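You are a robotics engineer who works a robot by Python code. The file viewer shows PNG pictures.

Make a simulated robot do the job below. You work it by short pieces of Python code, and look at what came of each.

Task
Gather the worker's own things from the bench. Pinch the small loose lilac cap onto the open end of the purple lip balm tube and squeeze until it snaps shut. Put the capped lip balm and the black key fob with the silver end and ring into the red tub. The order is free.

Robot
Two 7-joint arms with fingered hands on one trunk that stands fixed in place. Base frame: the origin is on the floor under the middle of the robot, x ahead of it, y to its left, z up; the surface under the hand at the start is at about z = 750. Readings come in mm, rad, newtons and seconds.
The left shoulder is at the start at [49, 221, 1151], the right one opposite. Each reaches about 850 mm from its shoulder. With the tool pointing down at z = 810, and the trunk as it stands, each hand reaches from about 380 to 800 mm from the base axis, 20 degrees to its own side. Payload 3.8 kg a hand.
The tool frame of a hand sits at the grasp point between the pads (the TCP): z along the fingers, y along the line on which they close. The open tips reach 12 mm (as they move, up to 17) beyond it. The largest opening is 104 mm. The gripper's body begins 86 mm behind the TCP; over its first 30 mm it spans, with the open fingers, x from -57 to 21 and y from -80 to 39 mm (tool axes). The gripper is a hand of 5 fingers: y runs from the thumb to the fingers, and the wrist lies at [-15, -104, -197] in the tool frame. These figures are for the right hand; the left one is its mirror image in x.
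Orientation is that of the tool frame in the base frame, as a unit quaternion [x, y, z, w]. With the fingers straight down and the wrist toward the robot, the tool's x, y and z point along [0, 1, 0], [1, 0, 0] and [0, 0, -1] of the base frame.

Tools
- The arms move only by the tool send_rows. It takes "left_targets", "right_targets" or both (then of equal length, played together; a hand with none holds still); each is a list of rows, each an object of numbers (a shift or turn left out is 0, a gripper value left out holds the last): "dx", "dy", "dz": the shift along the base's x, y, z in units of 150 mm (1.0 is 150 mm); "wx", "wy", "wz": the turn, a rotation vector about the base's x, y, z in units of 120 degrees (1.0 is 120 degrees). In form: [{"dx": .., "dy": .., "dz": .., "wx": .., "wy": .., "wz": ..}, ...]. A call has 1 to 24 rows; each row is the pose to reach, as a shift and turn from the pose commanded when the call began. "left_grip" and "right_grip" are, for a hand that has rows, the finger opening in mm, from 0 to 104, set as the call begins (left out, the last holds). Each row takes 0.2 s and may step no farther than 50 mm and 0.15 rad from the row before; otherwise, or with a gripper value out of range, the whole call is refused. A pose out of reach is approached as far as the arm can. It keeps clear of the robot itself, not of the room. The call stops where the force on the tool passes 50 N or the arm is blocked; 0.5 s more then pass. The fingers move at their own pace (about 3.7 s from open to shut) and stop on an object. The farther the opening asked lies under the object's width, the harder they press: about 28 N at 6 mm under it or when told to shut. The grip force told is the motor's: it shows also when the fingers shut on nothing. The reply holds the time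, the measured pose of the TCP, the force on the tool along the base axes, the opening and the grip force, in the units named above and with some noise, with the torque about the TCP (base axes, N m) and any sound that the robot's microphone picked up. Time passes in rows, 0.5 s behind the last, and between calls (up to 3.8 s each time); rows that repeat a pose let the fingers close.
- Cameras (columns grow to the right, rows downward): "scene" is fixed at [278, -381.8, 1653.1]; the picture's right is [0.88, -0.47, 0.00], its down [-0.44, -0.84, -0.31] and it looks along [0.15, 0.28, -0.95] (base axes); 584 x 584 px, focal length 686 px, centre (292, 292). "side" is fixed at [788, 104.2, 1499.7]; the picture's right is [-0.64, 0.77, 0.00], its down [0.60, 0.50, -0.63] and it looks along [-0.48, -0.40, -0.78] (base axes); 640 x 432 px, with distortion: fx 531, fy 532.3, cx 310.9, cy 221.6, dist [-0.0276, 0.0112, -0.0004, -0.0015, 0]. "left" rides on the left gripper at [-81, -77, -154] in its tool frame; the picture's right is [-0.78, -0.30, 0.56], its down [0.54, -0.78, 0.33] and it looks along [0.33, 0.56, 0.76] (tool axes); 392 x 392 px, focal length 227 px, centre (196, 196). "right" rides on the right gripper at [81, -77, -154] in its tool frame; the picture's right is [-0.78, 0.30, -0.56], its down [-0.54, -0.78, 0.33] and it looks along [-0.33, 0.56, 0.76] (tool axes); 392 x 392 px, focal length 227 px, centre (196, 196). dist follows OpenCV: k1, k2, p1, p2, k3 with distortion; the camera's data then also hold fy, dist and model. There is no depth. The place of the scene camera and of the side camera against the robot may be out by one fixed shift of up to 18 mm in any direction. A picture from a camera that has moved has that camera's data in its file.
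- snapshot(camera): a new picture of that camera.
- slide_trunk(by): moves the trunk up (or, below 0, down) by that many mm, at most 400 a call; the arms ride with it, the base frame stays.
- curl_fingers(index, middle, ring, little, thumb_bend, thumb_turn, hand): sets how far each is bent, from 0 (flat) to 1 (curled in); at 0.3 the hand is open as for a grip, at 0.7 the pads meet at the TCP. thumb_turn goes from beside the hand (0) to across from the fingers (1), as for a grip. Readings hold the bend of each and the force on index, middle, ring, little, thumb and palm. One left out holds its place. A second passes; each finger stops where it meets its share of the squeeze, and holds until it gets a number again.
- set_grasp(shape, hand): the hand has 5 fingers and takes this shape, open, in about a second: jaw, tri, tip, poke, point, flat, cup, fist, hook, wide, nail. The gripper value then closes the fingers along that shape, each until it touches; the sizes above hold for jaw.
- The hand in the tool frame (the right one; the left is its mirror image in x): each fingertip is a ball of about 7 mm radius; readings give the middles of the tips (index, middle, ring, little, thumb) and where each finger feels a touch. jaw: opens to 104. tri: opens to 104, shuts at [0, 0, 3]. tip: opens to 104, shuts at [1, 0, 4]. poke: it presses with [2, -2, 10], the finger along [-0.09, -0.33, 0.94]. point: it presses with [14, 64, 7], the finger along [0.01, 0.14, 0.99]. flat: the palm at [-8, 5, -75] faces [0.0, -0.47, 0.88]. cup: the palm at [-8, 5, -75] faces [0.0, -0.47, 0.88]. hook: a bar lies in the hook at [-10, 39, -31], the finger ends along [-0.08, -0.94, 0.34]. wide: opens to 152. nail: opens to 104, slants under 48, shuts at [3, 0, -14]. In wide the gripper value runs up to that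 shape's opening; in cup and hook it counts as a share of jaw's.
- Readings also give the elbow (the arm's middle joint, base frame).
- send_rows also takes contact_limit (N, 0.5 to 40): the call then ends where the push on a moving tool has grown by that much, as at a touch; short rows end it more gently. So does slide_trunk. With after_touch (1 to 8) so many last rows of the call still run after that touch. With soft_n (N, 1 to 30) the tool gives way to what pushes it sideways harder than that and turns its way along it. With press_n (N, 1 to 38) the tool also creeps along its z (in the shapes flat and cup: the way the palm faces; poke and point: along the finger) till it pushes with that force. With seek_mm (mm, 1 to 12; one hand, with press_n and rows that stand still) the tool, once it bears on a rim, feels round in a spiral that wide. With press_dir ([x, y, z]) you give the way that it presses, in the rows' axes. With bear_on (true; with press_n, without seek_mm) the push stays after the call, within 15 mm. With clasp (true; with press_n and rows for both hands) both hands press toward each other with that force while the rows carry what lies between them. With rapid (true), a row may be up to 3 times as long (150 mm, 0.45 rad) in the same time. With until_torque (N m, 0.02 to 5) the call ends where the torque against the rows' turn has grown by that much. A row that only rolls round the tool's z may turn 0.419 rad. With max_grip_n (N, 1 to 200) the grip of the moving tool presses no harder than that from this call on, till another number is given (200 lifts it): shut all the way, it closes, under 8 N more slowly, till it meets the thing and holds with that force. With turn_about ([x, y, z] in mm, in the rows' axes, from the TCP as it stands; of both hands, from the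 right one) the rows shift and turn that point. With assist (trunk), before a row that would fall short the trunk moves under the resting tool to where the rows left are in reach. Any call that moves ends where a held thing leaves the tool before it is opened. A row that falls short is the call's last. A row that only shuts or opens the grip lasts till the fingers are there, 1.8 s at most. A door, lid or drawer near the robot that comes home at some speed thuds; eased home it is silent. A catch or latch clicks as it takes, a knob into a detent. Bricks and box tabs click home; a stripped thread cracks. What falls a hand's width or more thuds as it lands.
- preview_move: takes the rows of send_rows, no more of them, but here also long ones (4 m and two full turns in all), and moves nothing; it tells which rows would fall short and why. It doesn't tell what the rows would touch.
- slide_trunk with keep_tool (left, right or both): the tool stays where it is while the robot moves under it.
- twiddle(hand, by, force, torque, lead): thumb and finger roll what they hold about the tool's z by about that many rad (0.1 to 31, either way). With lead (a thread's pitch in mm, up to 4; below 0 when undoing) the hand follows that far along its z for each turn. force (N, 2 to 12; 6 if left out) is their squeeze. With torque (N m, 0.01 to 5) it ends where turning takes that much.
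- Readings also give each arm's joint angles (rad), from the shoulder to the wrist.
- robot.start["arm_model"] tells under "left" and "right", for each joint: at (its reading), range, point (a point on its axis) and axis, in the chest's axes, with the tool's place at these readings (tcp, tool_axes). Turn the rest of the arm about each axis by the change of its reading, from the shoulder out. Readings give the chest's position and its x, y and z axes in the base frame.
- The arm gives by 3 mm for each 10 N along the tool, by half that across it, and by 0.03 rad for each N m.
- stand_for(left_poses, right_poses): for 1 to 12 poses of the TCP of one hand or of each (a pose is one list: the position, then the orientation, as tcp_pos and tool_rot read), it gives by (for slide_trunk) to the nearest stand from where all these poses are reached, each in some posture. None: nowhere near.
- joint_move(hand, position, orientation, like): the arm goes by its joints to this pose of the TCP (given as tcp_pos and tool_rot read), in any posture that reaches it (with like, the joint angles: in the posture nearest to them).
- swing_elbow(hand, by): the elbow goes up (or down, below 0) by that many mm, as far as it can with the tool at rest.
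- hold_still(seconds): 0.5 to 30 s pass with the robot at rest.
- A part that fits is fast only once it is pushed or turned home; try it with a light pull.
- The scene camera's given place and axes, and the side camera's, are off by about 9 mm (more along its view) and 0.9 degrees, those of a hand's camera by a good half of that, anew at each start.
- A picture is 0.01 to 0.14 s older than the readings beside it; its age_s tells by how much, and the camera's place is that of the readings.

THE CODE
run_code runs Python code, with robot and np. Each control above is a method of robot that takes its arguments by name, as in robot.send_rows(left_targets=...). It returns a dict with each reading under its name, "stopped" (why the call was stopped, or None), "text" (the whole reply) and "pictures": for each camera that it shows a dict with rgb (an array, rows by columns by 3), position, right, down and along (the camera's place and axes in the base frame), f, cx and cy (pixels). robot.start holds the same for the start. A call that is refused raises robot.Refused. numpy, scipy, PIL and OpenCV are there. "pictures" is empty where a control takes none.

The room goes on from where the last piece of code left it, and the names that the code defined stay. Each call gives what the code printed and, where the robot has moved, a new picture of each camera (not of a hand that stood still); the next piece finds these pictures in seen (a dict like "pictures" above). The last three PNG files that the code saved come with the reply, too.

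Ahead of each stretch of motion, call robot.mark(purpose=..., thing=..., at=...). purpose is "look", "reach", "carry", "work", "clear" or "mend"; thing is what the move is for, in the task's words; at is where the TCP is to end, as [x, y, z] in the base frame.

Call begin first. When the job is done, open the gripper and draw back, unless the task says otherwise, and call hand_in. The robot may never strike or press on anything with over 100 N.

Request:
begin()

```text
The code runs in /workdir/runs/start0.
t: 0.0
left_tcp_pos: [550.5, -24.3, 1053.7]
left_tool_rot: [0.707, 0.707, 0.0, 0.0]
left_contact_force: [-0.7, 0.1, 0.4]
left_ft_torque: [-0.02, 0.0, -0.02]
left_grip_width: 103.6
left_gripper_force: 0.0
left_shape: jaw
left_bend: [0.3, 0.3, 0.3, 0.3, 0.3, 0.97]
left_finger forces: [0.0, 0.1, 0.1, 0.0, 0.0, 0.0]
left_fingertips: [[-5.7, 58.2, 3.3], [10.7, 59.9, 3.8], [28.3, 60.6, 0.7], [43.2, 56.1, -19.2], [0.4, -59.5, 2.0]]
left_joint angles: [1.499, 0.234, -1.047, 1.627, 0.738, -1.791, 1.066]
left_elbow: [333.5, 263.0, 1107.5]
right_tcp_pos: [370.4, -454.2, 1027.7]
right_tool_rot: [0.707, 0.707, 0.0, 0.0]
right_contact_force: [-0.1, 0.4, 0.5]
right_ft_torque: [-0.04, 0.0, 0.01]
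right_grip_width: 103.7
right_gripper_force: 0.0
right_shape: jaw
right_bend: [0.3, 0.3, 0.3, 0.3, 0.3, 0.97]
right_finger forces: [0.0, 0.1, 0.1, 0.0, 0.1, 0.0]
right_fingertips: [[6.1, 58.1, 2.9], [-11.0, 58.9, 3.4], [-27.8, 58.7, 0.9], [-42.9, 57.3, -19.4], [0.1, -58.8, 1.8]]
right_joint angles: [0.892, 2.286, -0.845, 2.194, 1.969, -0.681, 0.066]
right_elbow: [-56.2, -457.9, 1292.7]
trunk travel left (down, up): [-229.0, 227.0]
chest position: [10.6, 0.7, 1156.9]
chest axes: [[0.9907, 0.0002, -0.1362], [-0.0002, 1.0, 0.0001], [0.1362, -0.0001, 0.9907]]
at 0 s; pictures: scene, right, left, side
```

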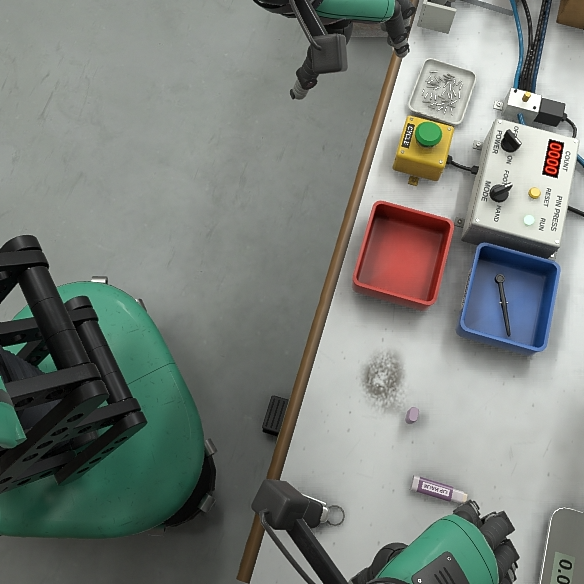

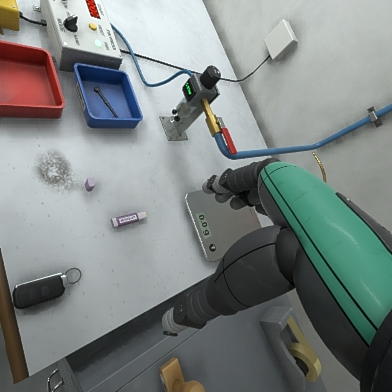

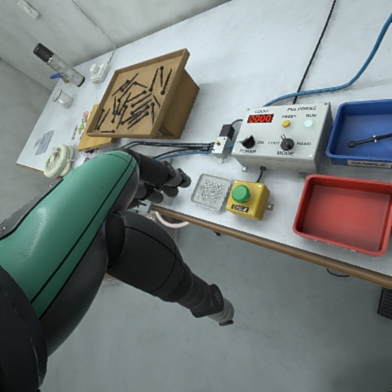

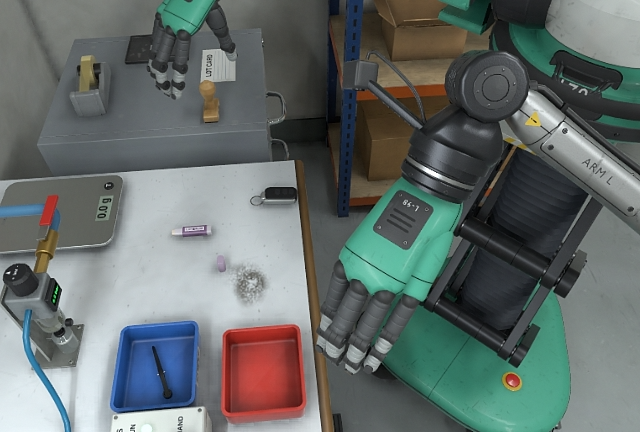

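```python
import numpy as np, cv2
from PIL import Image
S=robot.start
print(S.keys())
P=S['pictures']
for k,v in P.items():
    print(k,{a:(b if a!='rgb' else b.shape) for a,b in v.items()})
print(S['arm_model'])
def crop(p,x0,y0,x1,y1,s,name):
    im=Image.fromarray(p['rgb']).crop((x0,y0,x1,y1)).resize(((x1-x0)*s,(y1-y0)*s),Image.BICUBIC); im.save(name)
crop(P['scene'],380,385,500,525,7,'a.png')
crop(P['side'],150,170,320,290,6,'b.png')
crop(P['right'],0,150,170,320,6,'c.png')
```

```text
dict_keys(['stopped', 'text', 't', 'left_tcp_pos', 'left_tool_rot', 'left_contact_force', 'left_ft_torque', 'left_grip_width', 'left_gripper_force', 'left_shape', 'left_bend', 'left_finger forces', 'left_fingertips', 'left_joint angles', 'left_elbow', 'right_tcp_pos', 'right_tool_rot', 'right_contact_force', 'right_ft_torque', 'right_grip_width', 'right_gripper_force', 'right_shape', 'right_bend', 'right_finger forces', 'right_fingertips', 'right_joint angles', 'right_elbow', 'trunk travel left (down, up)', 'chest position', 'chest axes', 'pictures', 'arm_model'])
scene {'position': array([ 278. , -381.8, 1653.1]), 'right': array([ 0.8845, -0.4666,  0.    ]), 'down': array([-0.4434, -0.8405, -0.3113]), 'along': array([ 0.1453,  0.2754, -0.9503]), 'f': 686.3, 'cx': 292.0, 'cy': 292.0, 'age_s': 0.113, 'rgb': (584, 584, 3)}
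right {'position': array([ 293.9, -373.2, 1181.2]), 'right': array([ 0.2962, -0.7762,  0.5565]), 'down': array([-0.7771, -0.5347, -0.3322]), 'along': array([ 0.5555, -0.334 , -0.7616]), 'f': 227.0, 'cx': 196.0, 'cy': 196.0, 'age_s': 0.129, 'rgb': (392, 392, 3)}
left {'position': array([ 474.1, -106.9, 1207.3]), 'right': array([-0.2953, -0.7762, -0.5571]), 'down': array([-0.7774,  0.5341, -0.3322]), 'along': array([ 0.5554,  0.335 , -0.7612]), 'f': 227.0, 'cx': 196.0, 'cy': 196.0, 'age_s': 0.114, 'rgb': (392, 392, 3)}
side {'position': array([ 788. ,  104.2, 1499.7]), 'right': array([-0.6394,  0.7689,  0.    ]), 'down': array([ 0.5993,  0.4983, -0.6266]), 'along': array([-0.4818, -0.4006, -0.7794]), 'f': 531.0, 'cx': 310.9, 'cy': 221.6, 'fy': 532.3, 'dist': array([-0.0276,  0.0112, -0.0004, -0.0015,  0.    ]), 'model': 'radial', 'age_s': 0.129, 'rgb': (432, 640, 3)}
{'left': {'at': [1.49871, 0.23475, -1.04755, 1.62665, 0.73758, -1.79036, 1.06622], 'range': [[-1.15192, 2.96706], [-0.40143, 2.56563], [-2.56563, 2.56563], [0.03491, 2.51327], [-2.86234, 2.86234], [-2.00713, 2.00713], [-3.00197, 3.00197]], 'point': [[39.7, 152.2, 0.2], [39.7, 221.2, 0.2], [124.7, 241.6, -5.9], [330.0, 264.2, -5.9], [378.2, 180.1, 44.0], [418.8, -10.4, 152.7], [457.6, -10.4, 113.6]], 'axis': [[0.0, -1.0, 0.0001], [0.0718, 0.0001, 0.9974], [-0.9701, -0.2326, 0.0698], [0.0538, -0.4861, -0.8722], [-0.1822, 0.8541, -0.4872], [-0.6205, -0.4843, -0.6168], [-0.7047, -0.0006, 0.7095]], 'slides': [False, False, False, False, False, False, False], 'tcp': [549.1, -25.3, -28.6], 'tool_axes': [[-0.0011, 1.0, -0.0002], [0.9907, 0.0011, 0.1358], [0.1358, 0.0, -0.9907]]}, 'right': {'at': [0.89239, 2.28568, -0.84544, 2.19336, 1.96908, -0.6812, 0.06667], 'range': [[-1.15192, 2.96706], [-0.40143, 2.56563], [-2.56563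, 2.56563], [0.03491, 2.51327], [-2.86234, 2.86234], [-2.00713, 2.00713], [-3.00197, 3.00197]], 'point': [[39.7, -152.0, 0.2], [39.7, -221.0, 0.3], [-5.0, -287.1, 36.3], [-84.0, -456.0, 125.2], [22.7, -478.2, 126.5], [244.2, -468.9, 102.4], [283.0, -468.9, 63.4]], 'axis': [[0.0, -1.0, 0.0001], [-0.6274, -0.0001, -0.7787], [-0.5105, -0.7551, 0.4114], [0.0794, 0.435, 0.8969], [0.9932, 0.0418, -0.1082], [0.0472, -0.9978, 0.0474], [0.7048, -0.0004, -0.7094]], 'slides': [False, False, False, False, False, False, False], 'tcp': [374.5, -454.0, -78.8], 'tool_axes': [[0.0001, 1.0, -0.0004], [0.9907, 0.0, 0.136], [0.136, -0.0004, -0.9907]]}}
at 0 s; pictures: a.png, b.png, c.png
```

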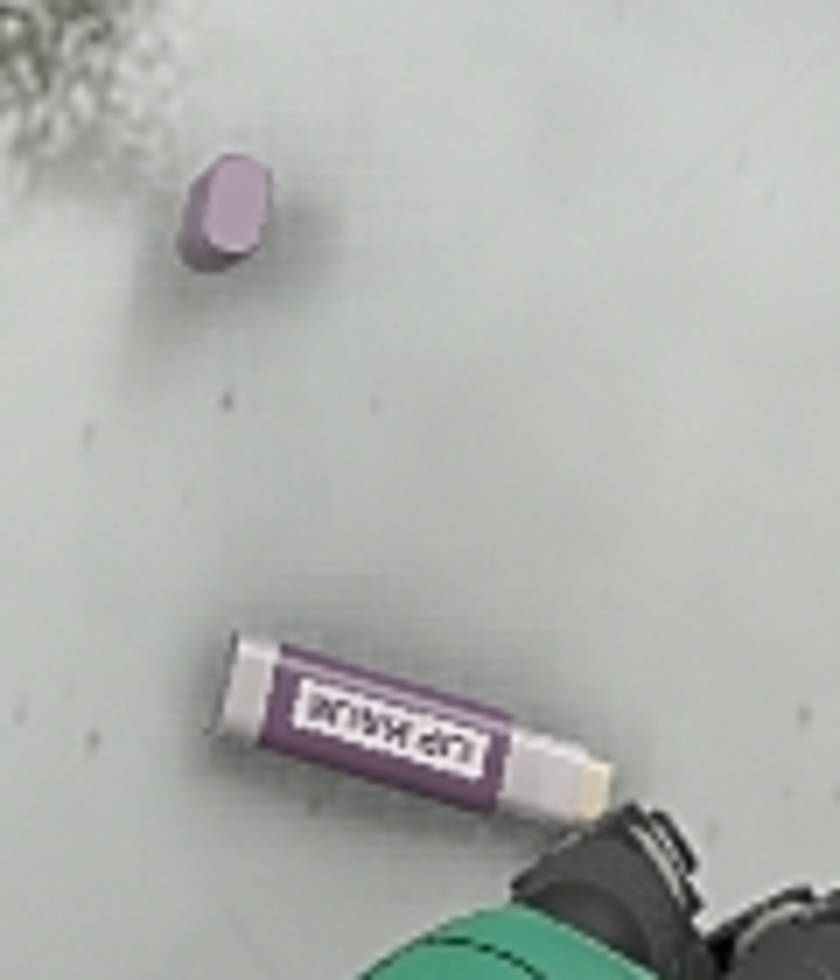

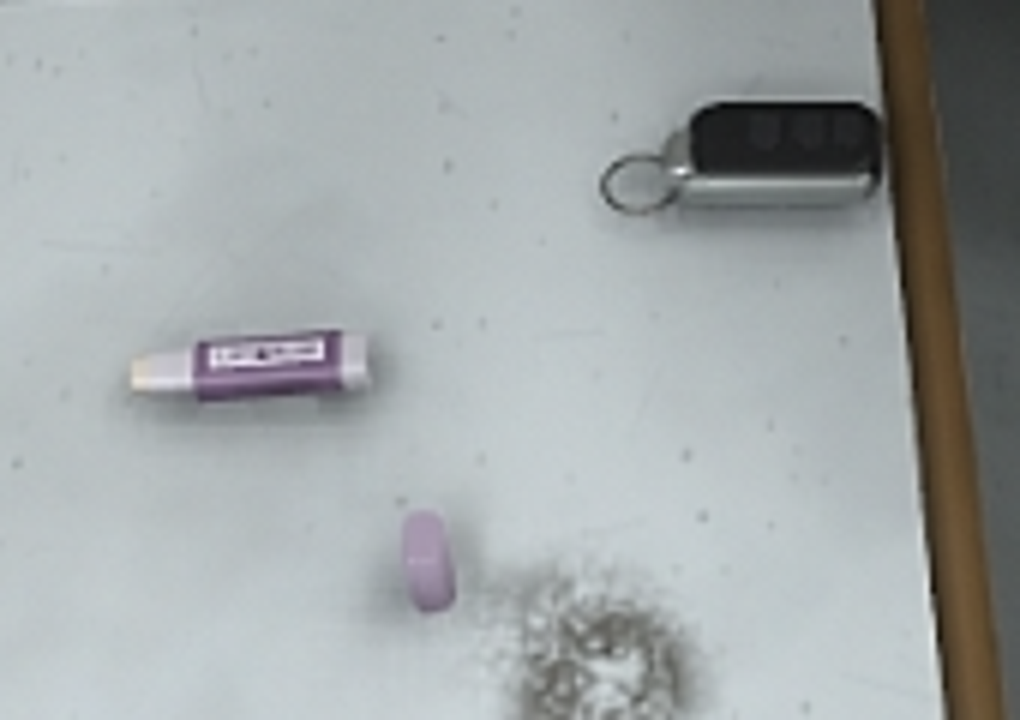

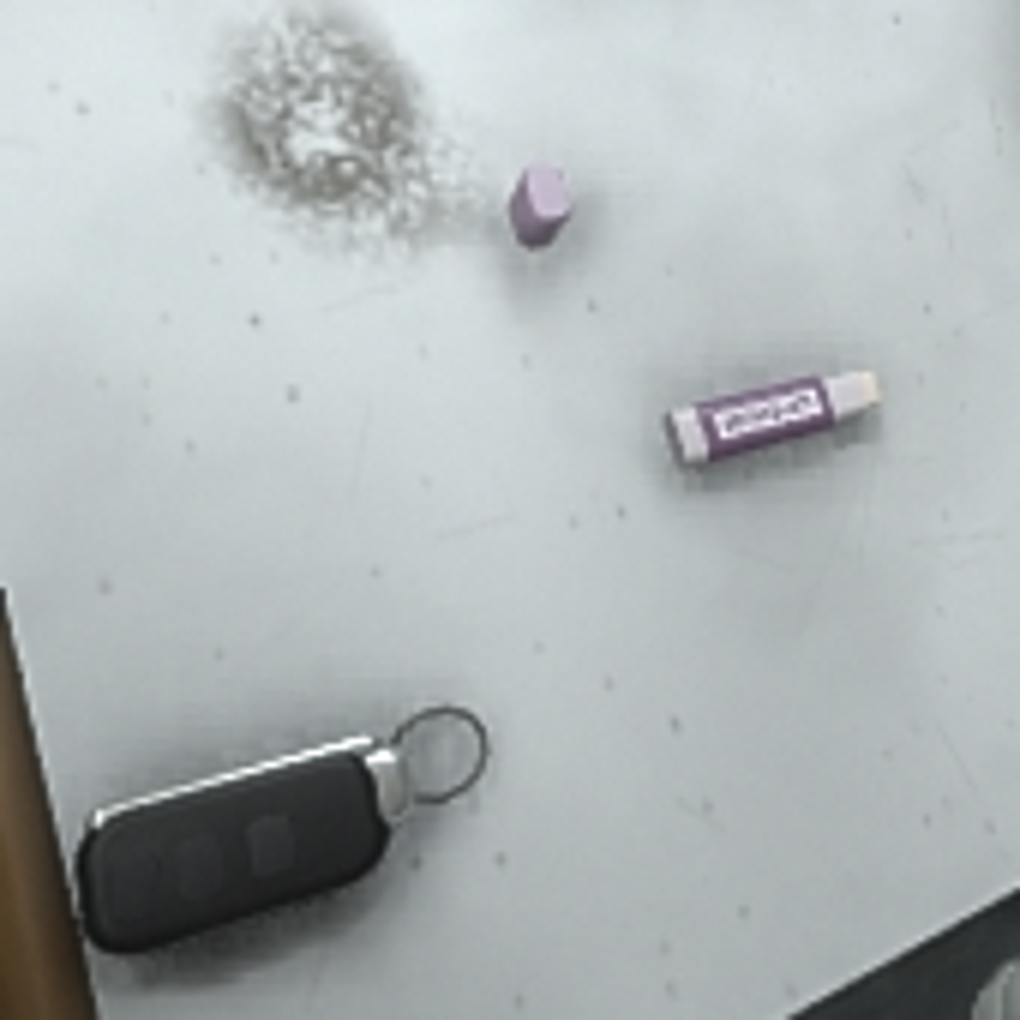

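```python
from scipy.spatial.transform import Rotation as Rot
from scipy.optimize import least_squares
def ray(p,u,v):
    if 'dist' in p:
        K=np.array([[p['f'],0,p['cx']],[0,p['fy'],p['cy']],[0,0,1]])
        x,y=cv2.undistortPoints(np.array([[[u,v]]],float),K,np.array(p['dist']))[0,0]
    else:
        x,y=(u-p['cx'])/p['f'],(v-p['cy'])/p['f']
    d=x*p['right']+y*p['down']+p['along']
    return np.array(p['position']),d/np.linalg.norm(d)
def onz(p,u,v,z):
    o,d=ray(p,u,v); return o+d*(z-o[2])/d[2]
def proj(p,X):
    X=np.atleast_2d(X)-p['position']
    c=np.stack([X@p['right'],X@p['down'],X@p['along']],1)
    if 'dist' in p:
        K=np.array([[p['f'],0,p['cx']],[0,p['fy'],p['cy']],[0,0,1]])
        return cv2.projectPoints(c,np.zeros(3),np.zeros(3),K,np.array(p['dist']))[0][:,0].squeeze()
    return (c[:,:2]/c[:,2:]*p['f']+[p['cx'],p['cy']]).squeeze()
def tri(obs):
    A=np.zeros((3,3));b=np.zeros(3);R=[]
    for p,u,v in obs:
        o,d=ray(p,u,v);M=np.eye(3)-np.outer(d,d);A+=M;b+=M@o;R.append((o,M))
    X=np.linalg.solve(A,b)
    return X.round(1),[round(float(np.linalg.norm(M@(X-o))),1) for o,M in R]
def avg(cam,n=8):
    ims=[]
    for i in range(n):
        r=robot.snapshot(camera=cam); p=r['pictures'][cam]; ims.append(p['rgb'].astype(float))
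    p=dict(p); p['rgb']=np.clip(np.mean(ims,0)+.5,0,255).astype(np.uint8); p['t']=r.get('t')
    return p
A0={c:avg(c,6) for c in ['scene','side','right','left']}
print([A0[c]['t'] for c in A0])
crop(A0['scene'],395,398,431,434,26,'a.png')
crop(A0['scene'],404,466,476,512,14,'b.png')
crop(A0['right'],75,170,155,235,13,'c.png')
sc,sd,rt,lf=[P[c] for c in ['scene','side','right','left']]
print('captop',tri([(sc,380+237/7,385+203/7),(sd,150+425/6,170+535/6),(rt,547/6,150+193/6)]))
print('label',tri([(sc,380+391/7,385+728/7),(sd,150+267/6,170+353/6),(rt,767/6,150+414/6)]))
print('ring',tri([(sc,335,516),(sd,150+640/6,170+184/6),(rt,441/6,150+755/6)]))
```

```text
[None, None, None, None]
captop (array([ 486.1, -345.8,  754. ]), [8.5, 2.1, 7.3])
label (array([ 464.5, -440.3,  739.9]), [8.0, 2.3, 7.6])
ring (array([ 334.6, -409.7,  723.3]), [7.7, 0.8, 7.6])
at 0 s; pictures: a.png, b.png, c.png
```

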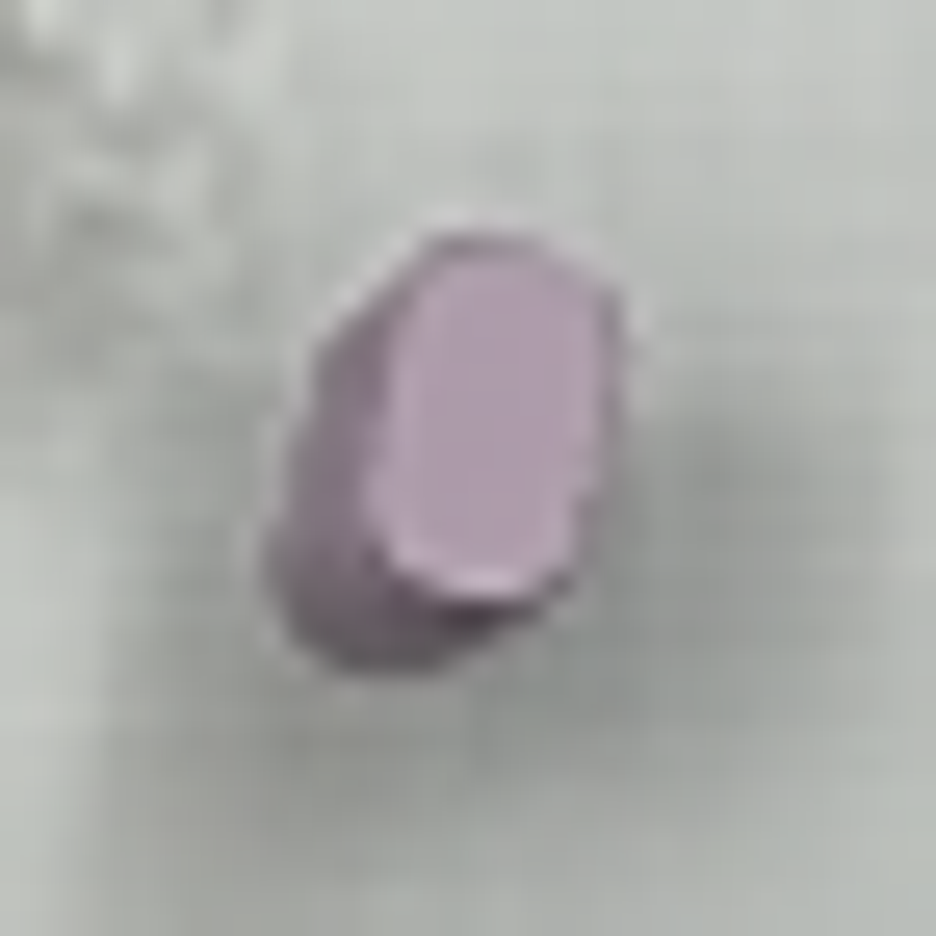

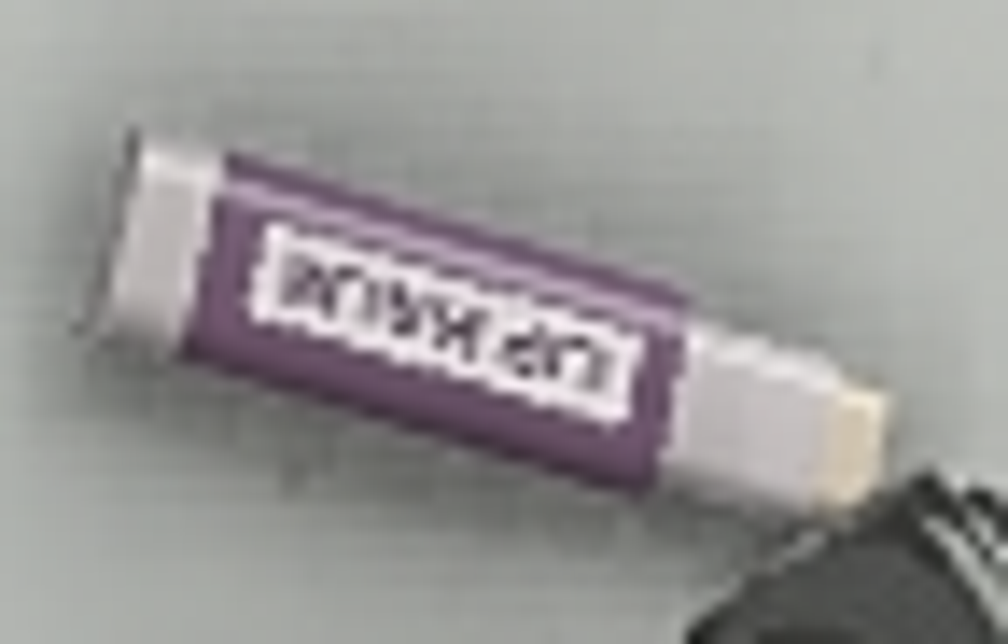

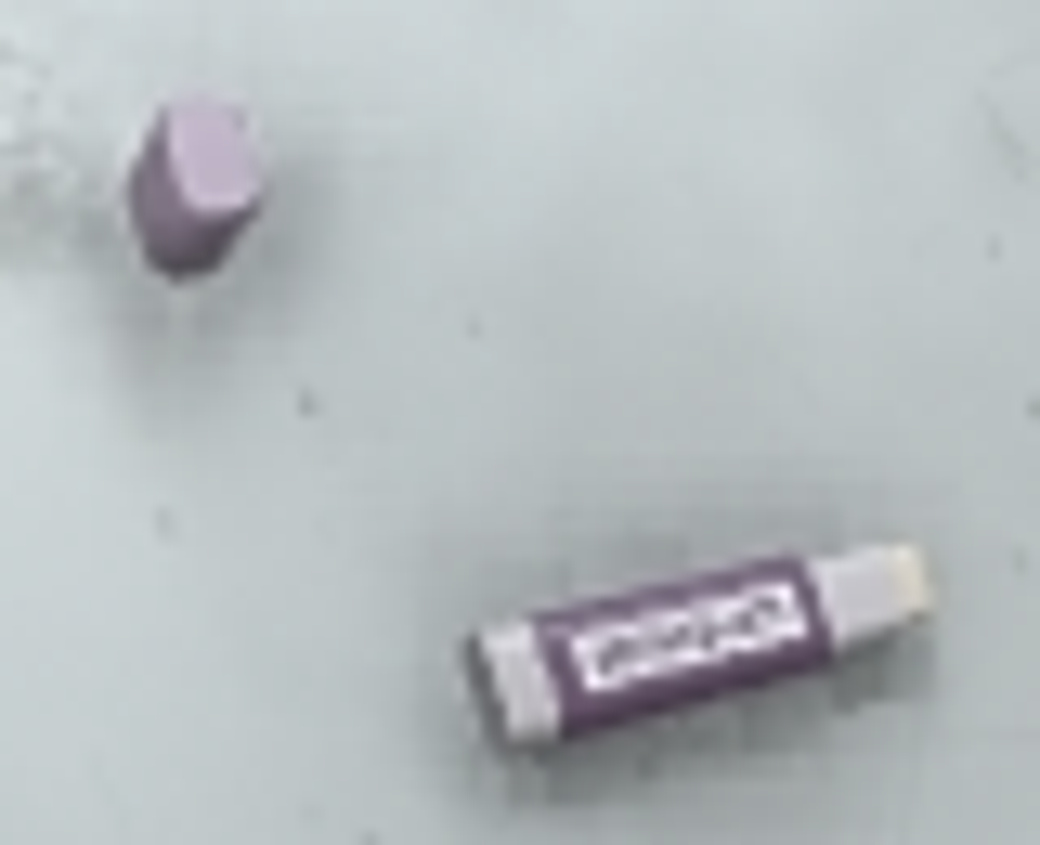

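```python
from PIL import ImageDraw
def view(p,x0,y0,x1,y1,s,name=None,pts=None,step=10,lines=None,grid=True):
    im=Image.fromarray(p['rgb']).crop((x0,y0,x1,y1)).resize(((x1-x0)*s,(y1-y0)*s),Image.BICUBIC)
    d=ImageDraw.Draw(im)
    if grid:
        for x in range((x0//step+1)*step,x1,step):
            d.line([((x-x0)*s,0),((x-x0)*s,6)],fill=(255,255,0)); d.text(((x-x0)*s+2,6),str(x),fill=(255,255,0))
        for y in range((y0//step+1)*step,y1,step):
            d.line([(0,(y-y0)*s),(6,(y-y0)*s)],fill=(255,255,0)); d.text((8,(y-y0)*s-5),str(y),fill=(255,255,0))
    if pts is not None:
        for u,v in np.atleast_2d(pts):
            X,Y=(u-x0)*s,(v-y0)*s; d.ellipse([X-2,Y-2,X+2,Y+2],fill=(255,0,0))
    if lines is not None:
        for L in lines:
            d.line([((u-x0)*s,(v-y0)*s) for u,v in L],fill=(0,255,0))
    if name: im.save(name)
    return im
def pose(r,h): return np.array(r[h+'_tcp_pos'],float),Rot.from_quat(r[h+'_tool_rot'])
def tips(r,h):
    p,R=pose(r,h); return p+R.apply(np.array(r[h+'_fingertips']))
def hcat(ims,name):
    W=sum(i.width for i in ims);H=max(i.height for i in ims);o=Image.new('RGB',(W,H));x=0
    for i in ims:o.paste(i,(x,0));x+=i.width
    o.save(name)
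T=np.vstack([tips(S,'left'),tips(S,'right')])
hcat([view(A0['scene'],280,0,430,120,5,pts=proj(sc,T)),view(A0['scene'],440,480,540,584,6,pts=proj(sc,T))],'a.png')
hcat([view(A0['side'],135,10,250,115,6,pts=proj(sd,T)),view(A0['side'],305,270,425,385,6,pts=proj(sd,T))],'b.png')
hcat([view(A0['right'],150,150,280,350,4,pts=proj(rt,T[5:])),view(A0['left'],120,150,250,350,4,pts=proj(lf,T[:5]))],'c.png')
print(proj(sc,T).round(1),proj(sd,T).round(1))
```

```text
[[414.7  48.4]
 [408.   36.5]
 [400.5  22. ]
 [392.3  -0. ]
 [313.   88.3]
 [479.4 502.9]
 [490.7 520.7]
 [502.  539. ]
 [517.8 557.8]
 [367.  576.8]] [[323.3 337.8]
 [336.  349.9]
 [351.2 360.6]
 [369.6 357.4]
 [400.  259.6]
 [175.8  87.5]
 [167.7  83.4]
 [159.9  77.4]
 [150.8  61.2]
 [230.5  49.3]]
at 0 s; pictures: a.png, b.png, c.png
```

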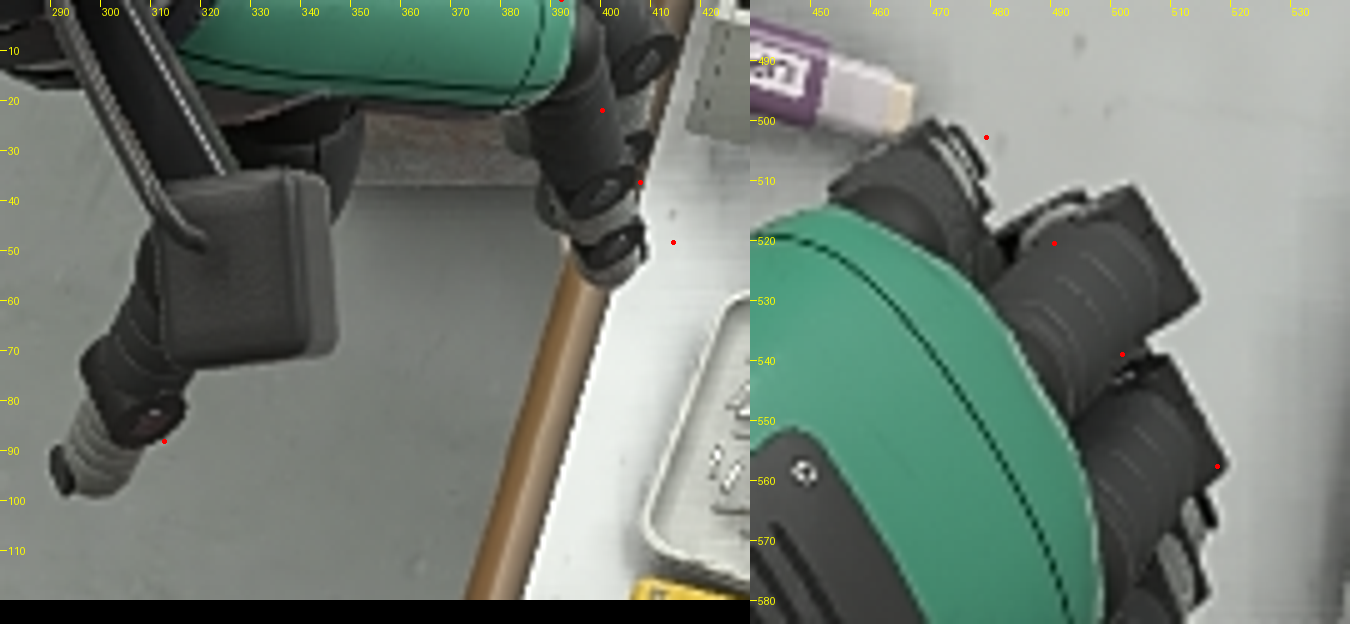

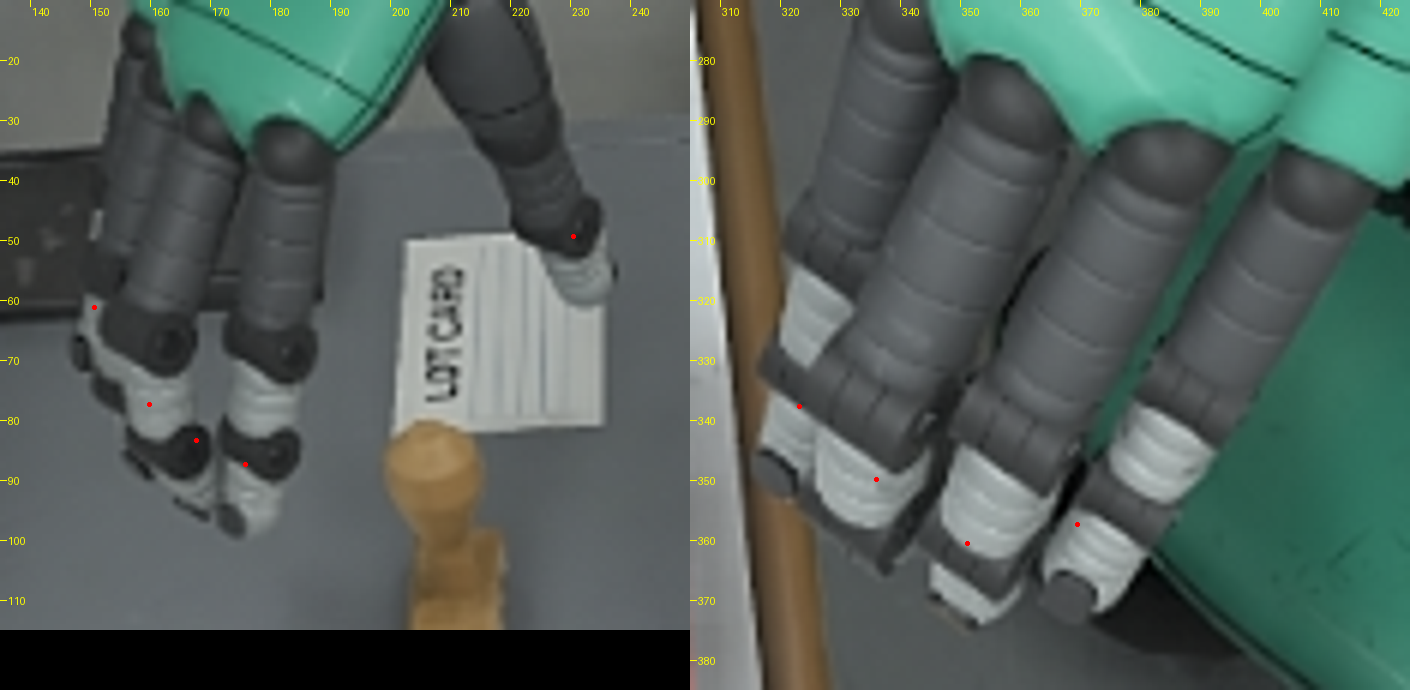

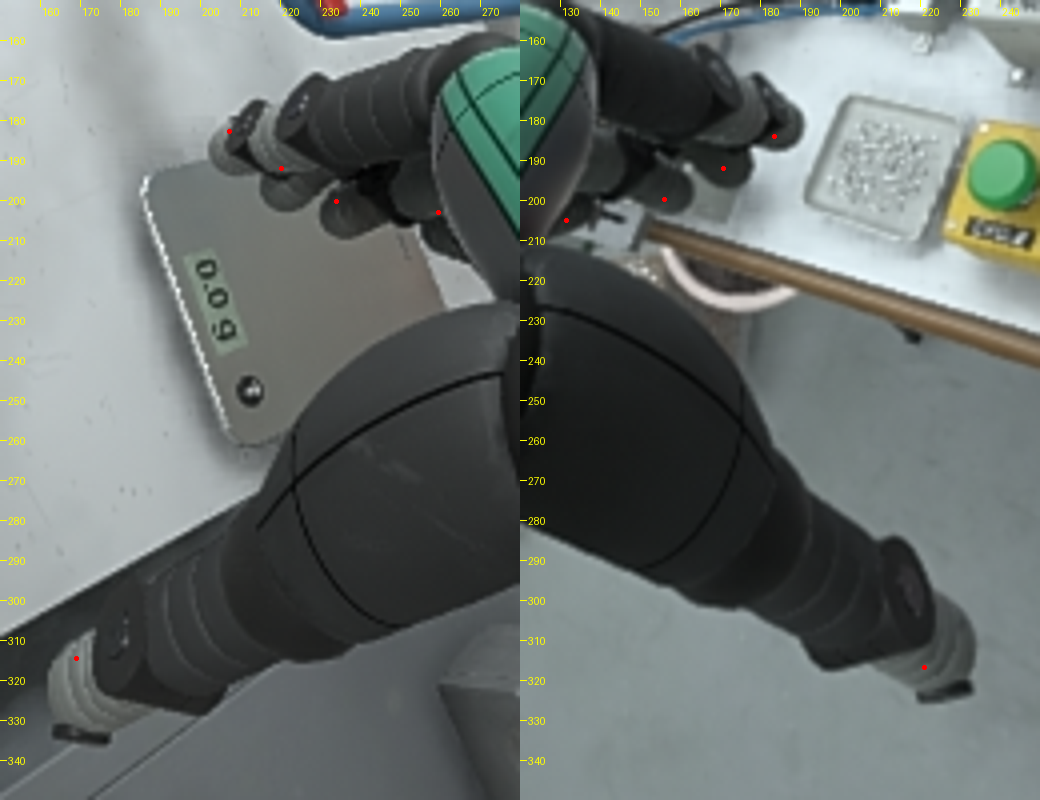

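```python
view(A0['scene'],340,100,584,370,4,'a.png',step=20)
hcat([view(A0['right'],0,0,200,150,4,step=20),view(A0['left'],190,90,392,270,4,step=20)],'b.png')
view(A0['side'],0,160,330,432,4,'c.png',step=20)
```

```text
at 0 s; pictures: a.png, b.png, c.png
```

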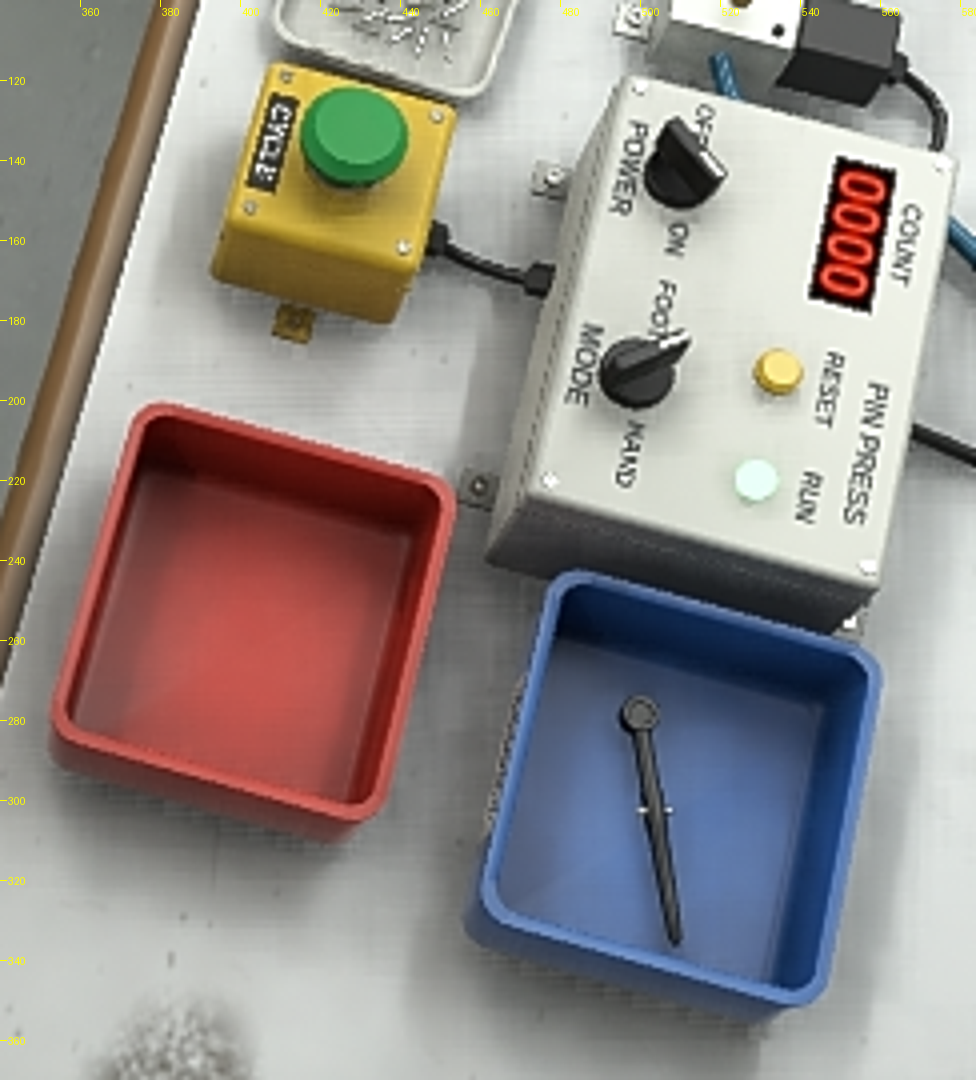

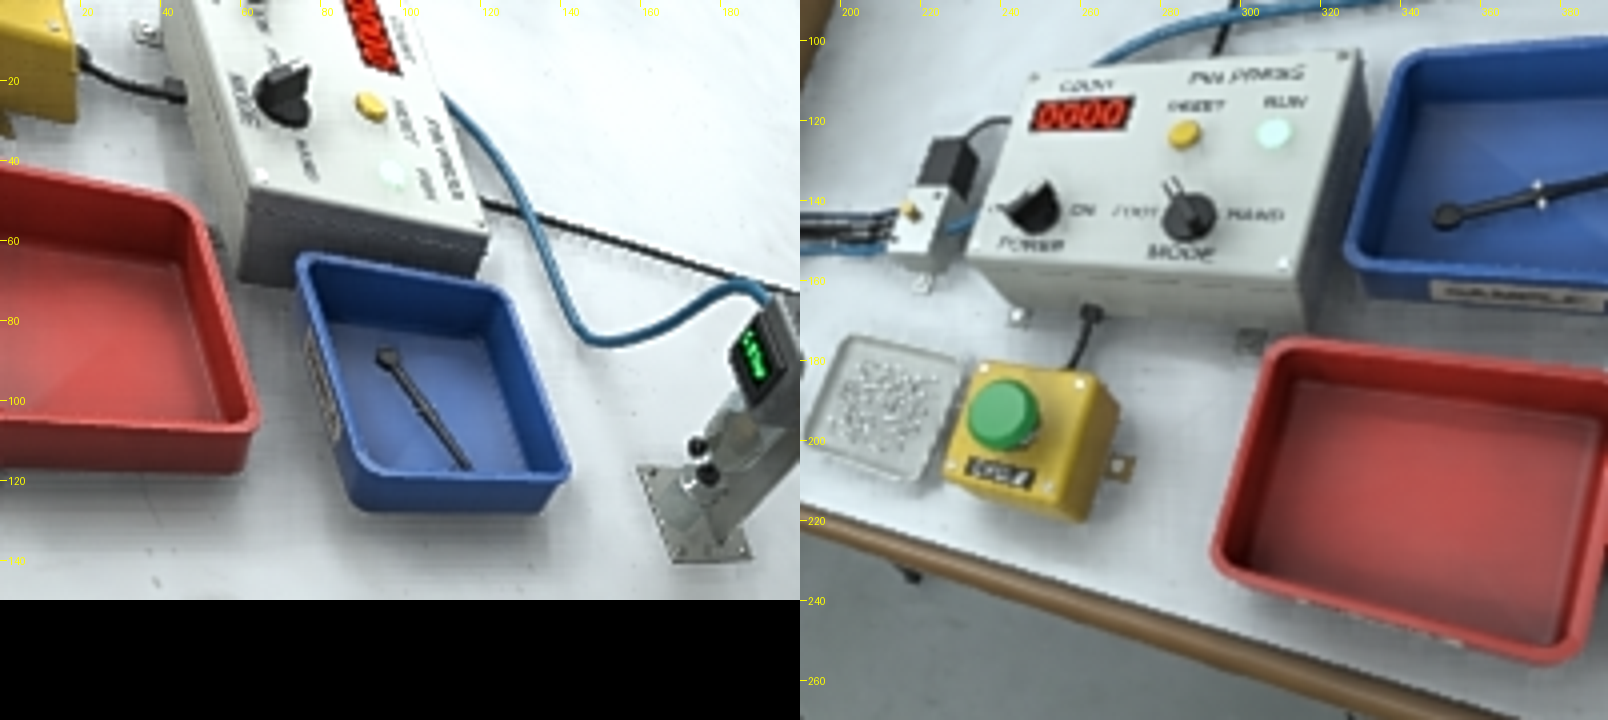

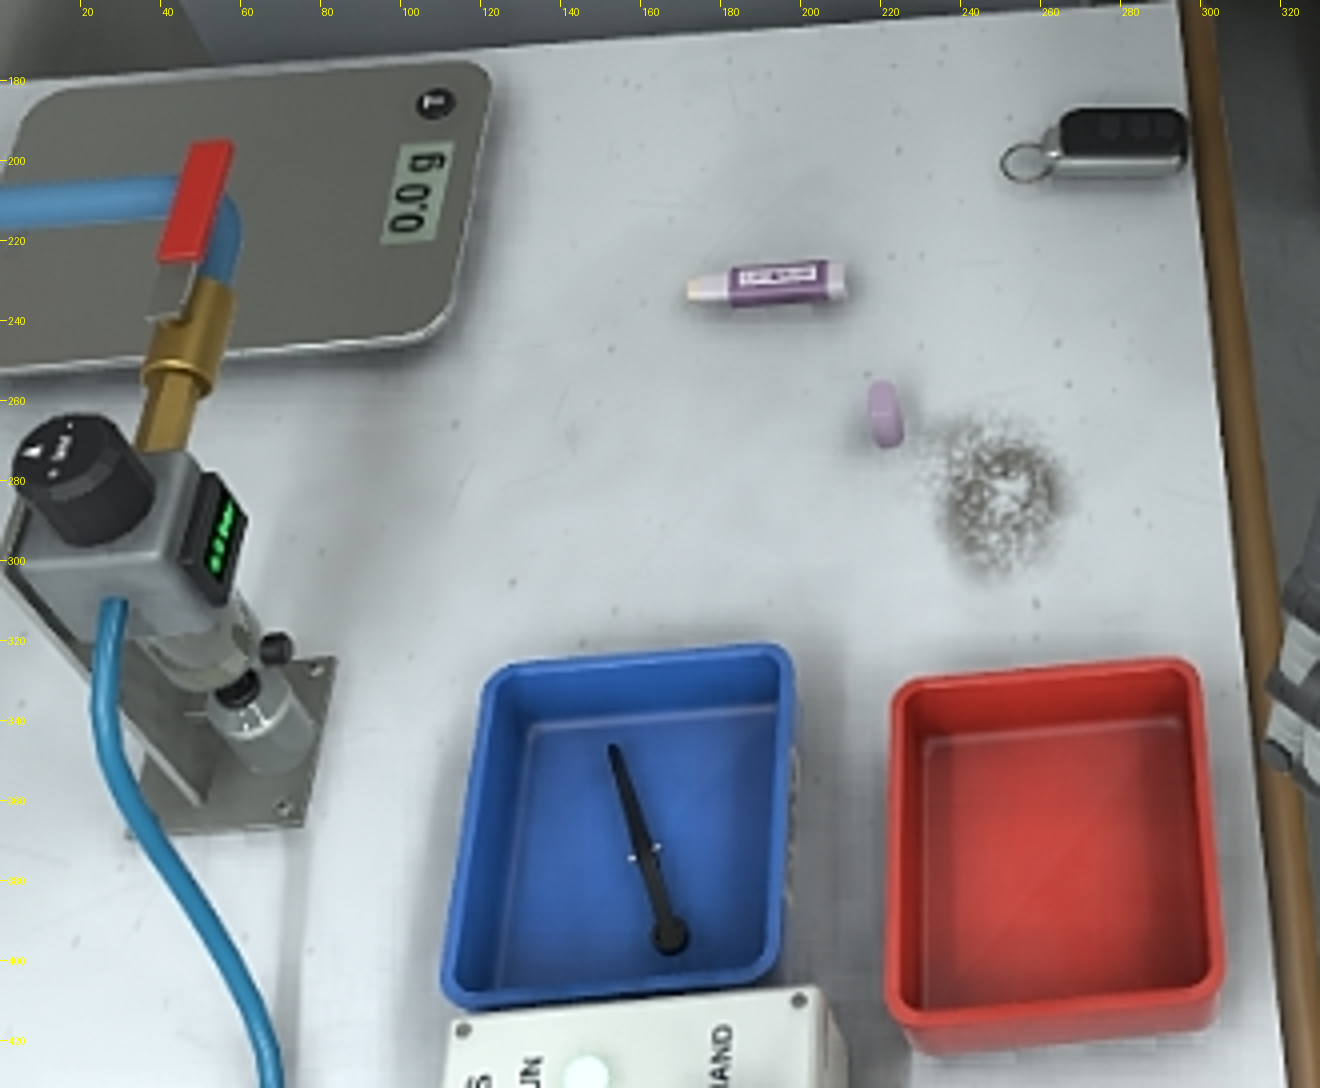

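```python
# views: name -> (cam, picture, hand pose or None)
V={'sc0':('scene',A0['scene'],None),'sd0':('side',A0['side'],None),'r0':('right',A0['right'],pose(S,'right')),'l0':('left',A0['left'],pose(S,'left'))}
OBS=[]
def add(view,x0,y0,s,d,sig=0.5,off=0):
    for k,(u,v) in d.items(): OBS.append((view,k,x0+(u-off)/s,y0+v/s,sig))
add('sc0',340,100,4,dict(reset=(779,371),run=(757,480),sFR=(550,481),sBR=(868,567),sBL=(944,163),green=(355,131),ph=(639,713),pm=(656,810),pt=(677,943),y1=(403,246),y2=(437,117),y3=(250,207),y4=(287,77),T_a=(171,959)))
add('sc0',340,100,4,dict(tFL=(143,413),tBL=(443,490),tBR=(372,808),tFR=(62,728)),1.2)
add('r0',0,0,4,dict(reset=(371,104),run=(393,175),sFR=(261,176),sBR=(478,225),ph=(386,357),pm=(422,408),y1=(54,27),T_a=(157,587)))
add('r0',0,0,4,dict(tBR=(250,424),tBL=(190,205)),1.5)
add('l0',190,90,4,dict(reset=(1184,133),run=(1274,132),sFR=(1283,263),sBR=(1343,56),sBL=(1034,77),green=(1001,413),ph=(1446,215),pm=(1540,194),y1=(1080,384),y2=(984,369),y3=(1048,486),y4=(951,466)),off=800)
add('l0',190,90,4,dict(tFL=(1224,560),tBL=(1280,349),tFR=(1568,650)),1.5,off=800)
add('sd0',0,160,4,dict(run=(586,1075),sFR=(798,1000),sBR=(462,1030),ph=(670,935),pm=(644,853),pt=(612,745),T_a=(1036,603),tare=(435,103)))
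add('sd0',0,160,4,dict(tBR=(902,688),tFR=(1190,667),tFL=(1213,987),tBL=(897,1012)),1.2)
add('r0',150,150,4,dict(tare=(250,391)))
add('sc0',380,385,7,dict(T_b=(227,401),T_c=(93,739),cap=(237,203),label=(391,728)))
add('sd0',150,170,6,dict(T_b=(400,501),T_c=(437,324),cap=(425,535),label=(267,353),ring=(640,184),T_d=(702,516),T_e=(686,455)))
add('r0',0,150,6,dict(T_b=(591,305),T_c=(621,512),cap=(547,193),label=(767,414),ring=(441,755),T_d=(254,320),T_e=(293,393)))
KN=[] # known points: view, X, u,v,sig
TL,TR=tips(S,'left'),tips(S,'right')
KN+=[('r0',TR[0],208.7,187.5,1.5),('r0',TR[1],221.7,196.5,1.5),('r0',TR[2],236.5,203.5,1.5),('r0',TR[4],170.5,324,2.5),
     ('l0',TL[0],184.5,181.2,1.5),('l0',TL[1],171.5,190,1.5),('l0',TL[2],156.5,197.5,1.5),('l0',TL[4],225.5,313.7,2.5),
     ('sc0',TL[4],299,92,2),('sc0',TL[0],400.5,50.5,2),('sd0',TR[0],176.5,94.5,1.5),('sd0',TR[4],232,56,1.5),('sd0',TL[0],322.5,345,2),('sd0',TL[3],371,365.5,2),('sd0',TL[2],352,367,2)]
CN=['scene','side','right','left']
CAL={c:np.zeros(6) for c in CN}
def corr(p,cam,x=None):
    x=CAL[cam] if x is None else x
    M=np.stack([p['right'],p['down'],p['along']],1); U,_,Vt=np.linalg.svd(M); M=U@Vt
    q=dict(p); q['position']=np.array(p['position'])+M@x[:3]
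    M2=M@Rot.from_rotvec(x[3:]).as_matrix(); q['right'],q['down'],q['along']=M2.T
    return q
def bundle(tablez=(750,8),verbose=True):
    names=sorted({o[1] for o in OBS})
    X0=[]
    for n in names:
        ob=[(corr(V[o[0]][1],V[o[0]][0]),o[2],o[3]) for o in OBS if o[1]==n]
        X0.append(tri(ob)[0] if len(ob)>1 else onz(*ob[0],750))
    def res(x):
        C={c:x[6*i:6*i+6] for i,c in enumerate(CN)}; zt=x[24]; X=dict(zip(names,x[25:].reshape(-1,3)))
        Q={k:corr(v[1],v[0],C[v[0]]) for k,v in V.items()}
        r=[]
        for vw,n,u,v,s in OBS: r+=list((proj(Q[vw],X[n])-[u,v])/s)
        for vw,Xk,u,v,s in KN: r+=list((proj(Q[vw],Xk)-[u,v])/s)
        for c in CN:
            sp,sr=(12,0.012) if c in('scene','side') else (3.5,0.006)
            r+=list(C[c][:3]/sp)+list(C[c][3:]/sr)
        for n in names:
            if n.startswith('T_'): r.append((X[n][2]-zt)/0.2)
        r.append((zt-tablez[0])/tablez[1])
        return np.array(r)
    x0=np.concatenate([CAL[c] for c in CN]+[[tablez[0]],np.ravel(X0)])
    o=least_squares(res,x0,loss='soft_l1',f_scale=2,x_scale='jac')
    for i,c in enumerate(CN): CAL[c]=o.x[6*i:6*i+6]
    X=dict(zip(names,o.x[25:].reshape(-1,3)))
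    if verbose:
        print('table',o.x[24].round(1),'rms',np.sqrt(np.mean(o.fun**2)).round(2))
        for c in CN: print(c,CAL[c][:3].round(1),np.degrees(CAL[c][3:]).round(2))
        for i,ob in enumerate(OBS+KN):
            e=o.fun[2*i:2*i+2]
            if np.linalg.norm(e)>2: print(' big',ob[0],ob[1],e.round(1))
    return X,o.x[24]
LM,ZT=bundle()
for k,v in LM.items(): print(k,v.round(1))
```

```text
table 748.4 rms 0.42
scene [5.8 0.6 6.7] [0.44 0.65 0.29]
side [3.5 1.3 4.5] [ 0.75 -0.45 -0.1 ]
right [-1.  -4.7  0.1] [-0.08 -0.09  0.49]
left [-1.6  2.2 -1.4] [-0.05  0.23  0.03]
T_a [ 509.8 -239.3  748.3]
T_b [ 474.7 -374.1  748.4]
T_c [ 421.8 -413.9  748.4]
T_d [ 422.7 -302.8  748.4]
T_e [ 409.8 -321.8  748.4]
cap [ 489.1 -345.1  772.7]
green [699.1 -26.5 819.1]
label [ 467.6 -436.9  759.6]
ph [ 695.2 -241.4  757.8]
pm [ 680.9 -272.9  757.2]
pt [ 660.9 -315.8  757. ]
reset [ 777.4 -170.9  817.6]
ring [ 342.2 -405.5  749.5]
run [ 749.4 -200.2  814.3]
sBL [ 875.9 -131.2  814. ]
sBR [ 765.7 -243.   811.4]
sFR [ 689.4 -167.4  812.7]
tBL [ 667.  -147.8  789.3]
tBR [ 583.2 -232.7  790.7]
tFL [592.3 -73.9 786.7]
tFR [ 508.5 -159.6  788. ]
tare [ 504.3 -636.   765.7]
y1 [701.5 -63.9 796.1]
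y2 [739.7 -25.4 796.6]
y3 [660.8 -26.5 799.4]
y4 [703.2  15.8 791.9]
at 0 s; pictures: none, as the robot has not moved
```

```python
Q={k:corr(v[1],v[0]) for k,v in V.items()}
def oz(view,x0,y0,s,u,v,z): return onz(Q[view],x0+u/s,y0+v/s,z).round(1)
print('tube sc')
for n,(u,v,z) in dict(base=(125,240,761),k=(203,258,761),sh=(678,392,761),neck=(835,440,760),balm=(878,448,758),pa=(228,152,756),pb=(692,298,756),pc=(180,357,754),pd=(645,492,754)).items(): print(n,oz('sc0',404,466,14,u,v,z))
print('cap sc')
for n,(u,v) in dict(a=(528,240),b=(462,603),c=(378,405),d=(612,445)).items(): print(n,oz('sc0',395,398,26,u,v,772))
print('fob')
for n,(u,v) in dict(a=(82,890),b=(375,800),c=(215,790),d=(255,915)).items(): print(n,oz('r0',0,150,6,u,v,764))
for n,(u,v) in dict(a=(880,137),b=(690,138),c=(785,102),d=(785,173)).items(): print(n,oz('sd0',150,170,6,u,v,764))
print(tri([(Q['r0'],270/6,150+845/6),(Q['sd0'],150+765/6,170+130/6)]),tri([(Q['r0'],200/6,150+866/6),(Q['sd0'],150+810/6,170+129/6)]))
def ori(psi,th=0,ph=0):
    # tool y at yaw psi; th: tilt of z toward +x0 ; ph: tilt of z toward +y0
    a=np.radians(psi); y=np.array([np.cos(a),np.sin(a),0]); z=np.array([0,0,-1.]); x=np.cross(y,z)
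    return Rot.from_matrix(np.stack([x,y,z],1))*Rot.from_euler('y',th,degrees=True)*Rot.from_euler('x',-ph,degrees=True)
def row(p0,R0,p,R):
    d=(np.array(p)-p0)/150; w=(R*R0.inv()).as_rotvec()/np.radians(120)
    return dict(dx=float(d[0]),dy=float(d[1]),dz=float(d[2]),wx=float(w[0]),wy=float(w[1]),wz=float(w[2]))
CMD={h:pose(S,h) for h in('left','right')}
def prev(h,poses):
    p0,R0=CMD[h]
    try: return robot.preview_move(**{h+'_targets':[row(p0,R0,p,R) for p,R in poses]})['text']
    except robot.Refused as e: return 'REF '+str(e)
def pl(p,R): return [float(v) for v in p]+[float(v) for v in R.as_quat()]
print(prev('left',[([489,-345,850],ori(-38)),([489,-345,768],ori(-38))]))
print(prev('left',[([489,-345,850],ori(-38,0,15)),([489,-345,768],ori(-38,0,15))]))
print(robot.stand_for(left_poses=[pl([489,-345,768],ori(-38))],right_poses=[pl([467,-437,760],ori(46))]))
print(prev('right',[([467,-437,850],ori(46)),([467,-437,760],ori(46))]))
```

```text
tube sc
base [ 446.  -417.3  761. ]
k [ 451.3 -421.9  761. ]
sh [ 482.5 -451.7  761. ]
neck [ 492.8 -461.8  760. ]
balm [ 496.2 -464.4  758. ]
pa [ 459.1 -415.4  756. ]
pb [ 489.1 -445.8  756. ]
pc [ 446.4 -428.5  754. ]
pd [ 476.8 -458.   754. ]
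cap sc
a [ 495.6 -338.6  772. ]
b [ 483.5 -352.2  772. ]
c [ 484.9 -342.   772. ]
d [ 493.9 -349.1  772. ]
fob
a [ 287.7 -352.6  764. ]
b [ 325.8 -396.4  764. ]
c [ 315.1 -363.8  764. ]
d [ 294.6 -387.   764. ]
a [ 288.5 -351.4  764. ]
b [ 326.8 -396.6  764. ]
c [ 296.4 -384.2  764. ]
d [ 318.7 -364.   764. ]
(array([ 308.8, -381.3,  763.4]), [0.1, 0.1]) (array([ 299.8, -370.6,  763.7]), [0.0, 0.0])
left hand would fall short: row 1, 2 (row 1: joint 2 at its end (1 is at the shoulder); short by 58.0 mm and 0.105 rad; no clear posture reaches the last pose from here; with assist the robot looks for a place from which the rows are in reach)
left fingertips at the last pose, as now bent (base frame): [[530.0, -387.0, 765.0], [542.0, -374.0, 764.0], [553.0, -361.0, 768.0], [560.0, -347.0, 787.0], [442.0, -310.0, 766.0]]
left hand would fall short: row 1, 2 (row 1: joint 2 at its end (1 is at the shoulder); short by 8.0 mm and 0.017 rad; the last pose is in reach with the trunk moved by -100.0 mm; with assist the robot looks for a place from which the rows are in reach)
left fingertips at the last pose, as now bent (base frame): [[529.0, -386.0, 780.0], [541.0, -373.0, 779.0], [551.0, -360.0, 783.0], [554.0, -343.0, 801.0], [444.0, -311.0, 751.0]]
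{'stopped': None, 'text': 'by: None', 'by': None, 'pictures': {}}
every row is in reach
right fingertips at the last pose, as now bent (base frame): [[503.0, -391.0, 757.0], [515.0, -402.0, 756.0], [528.0, -414.0, 760.0], [537.0, -426.0, 779.0], [426.0, -479.0, 758.0]]
at 0 s; pictures: scene, side
```

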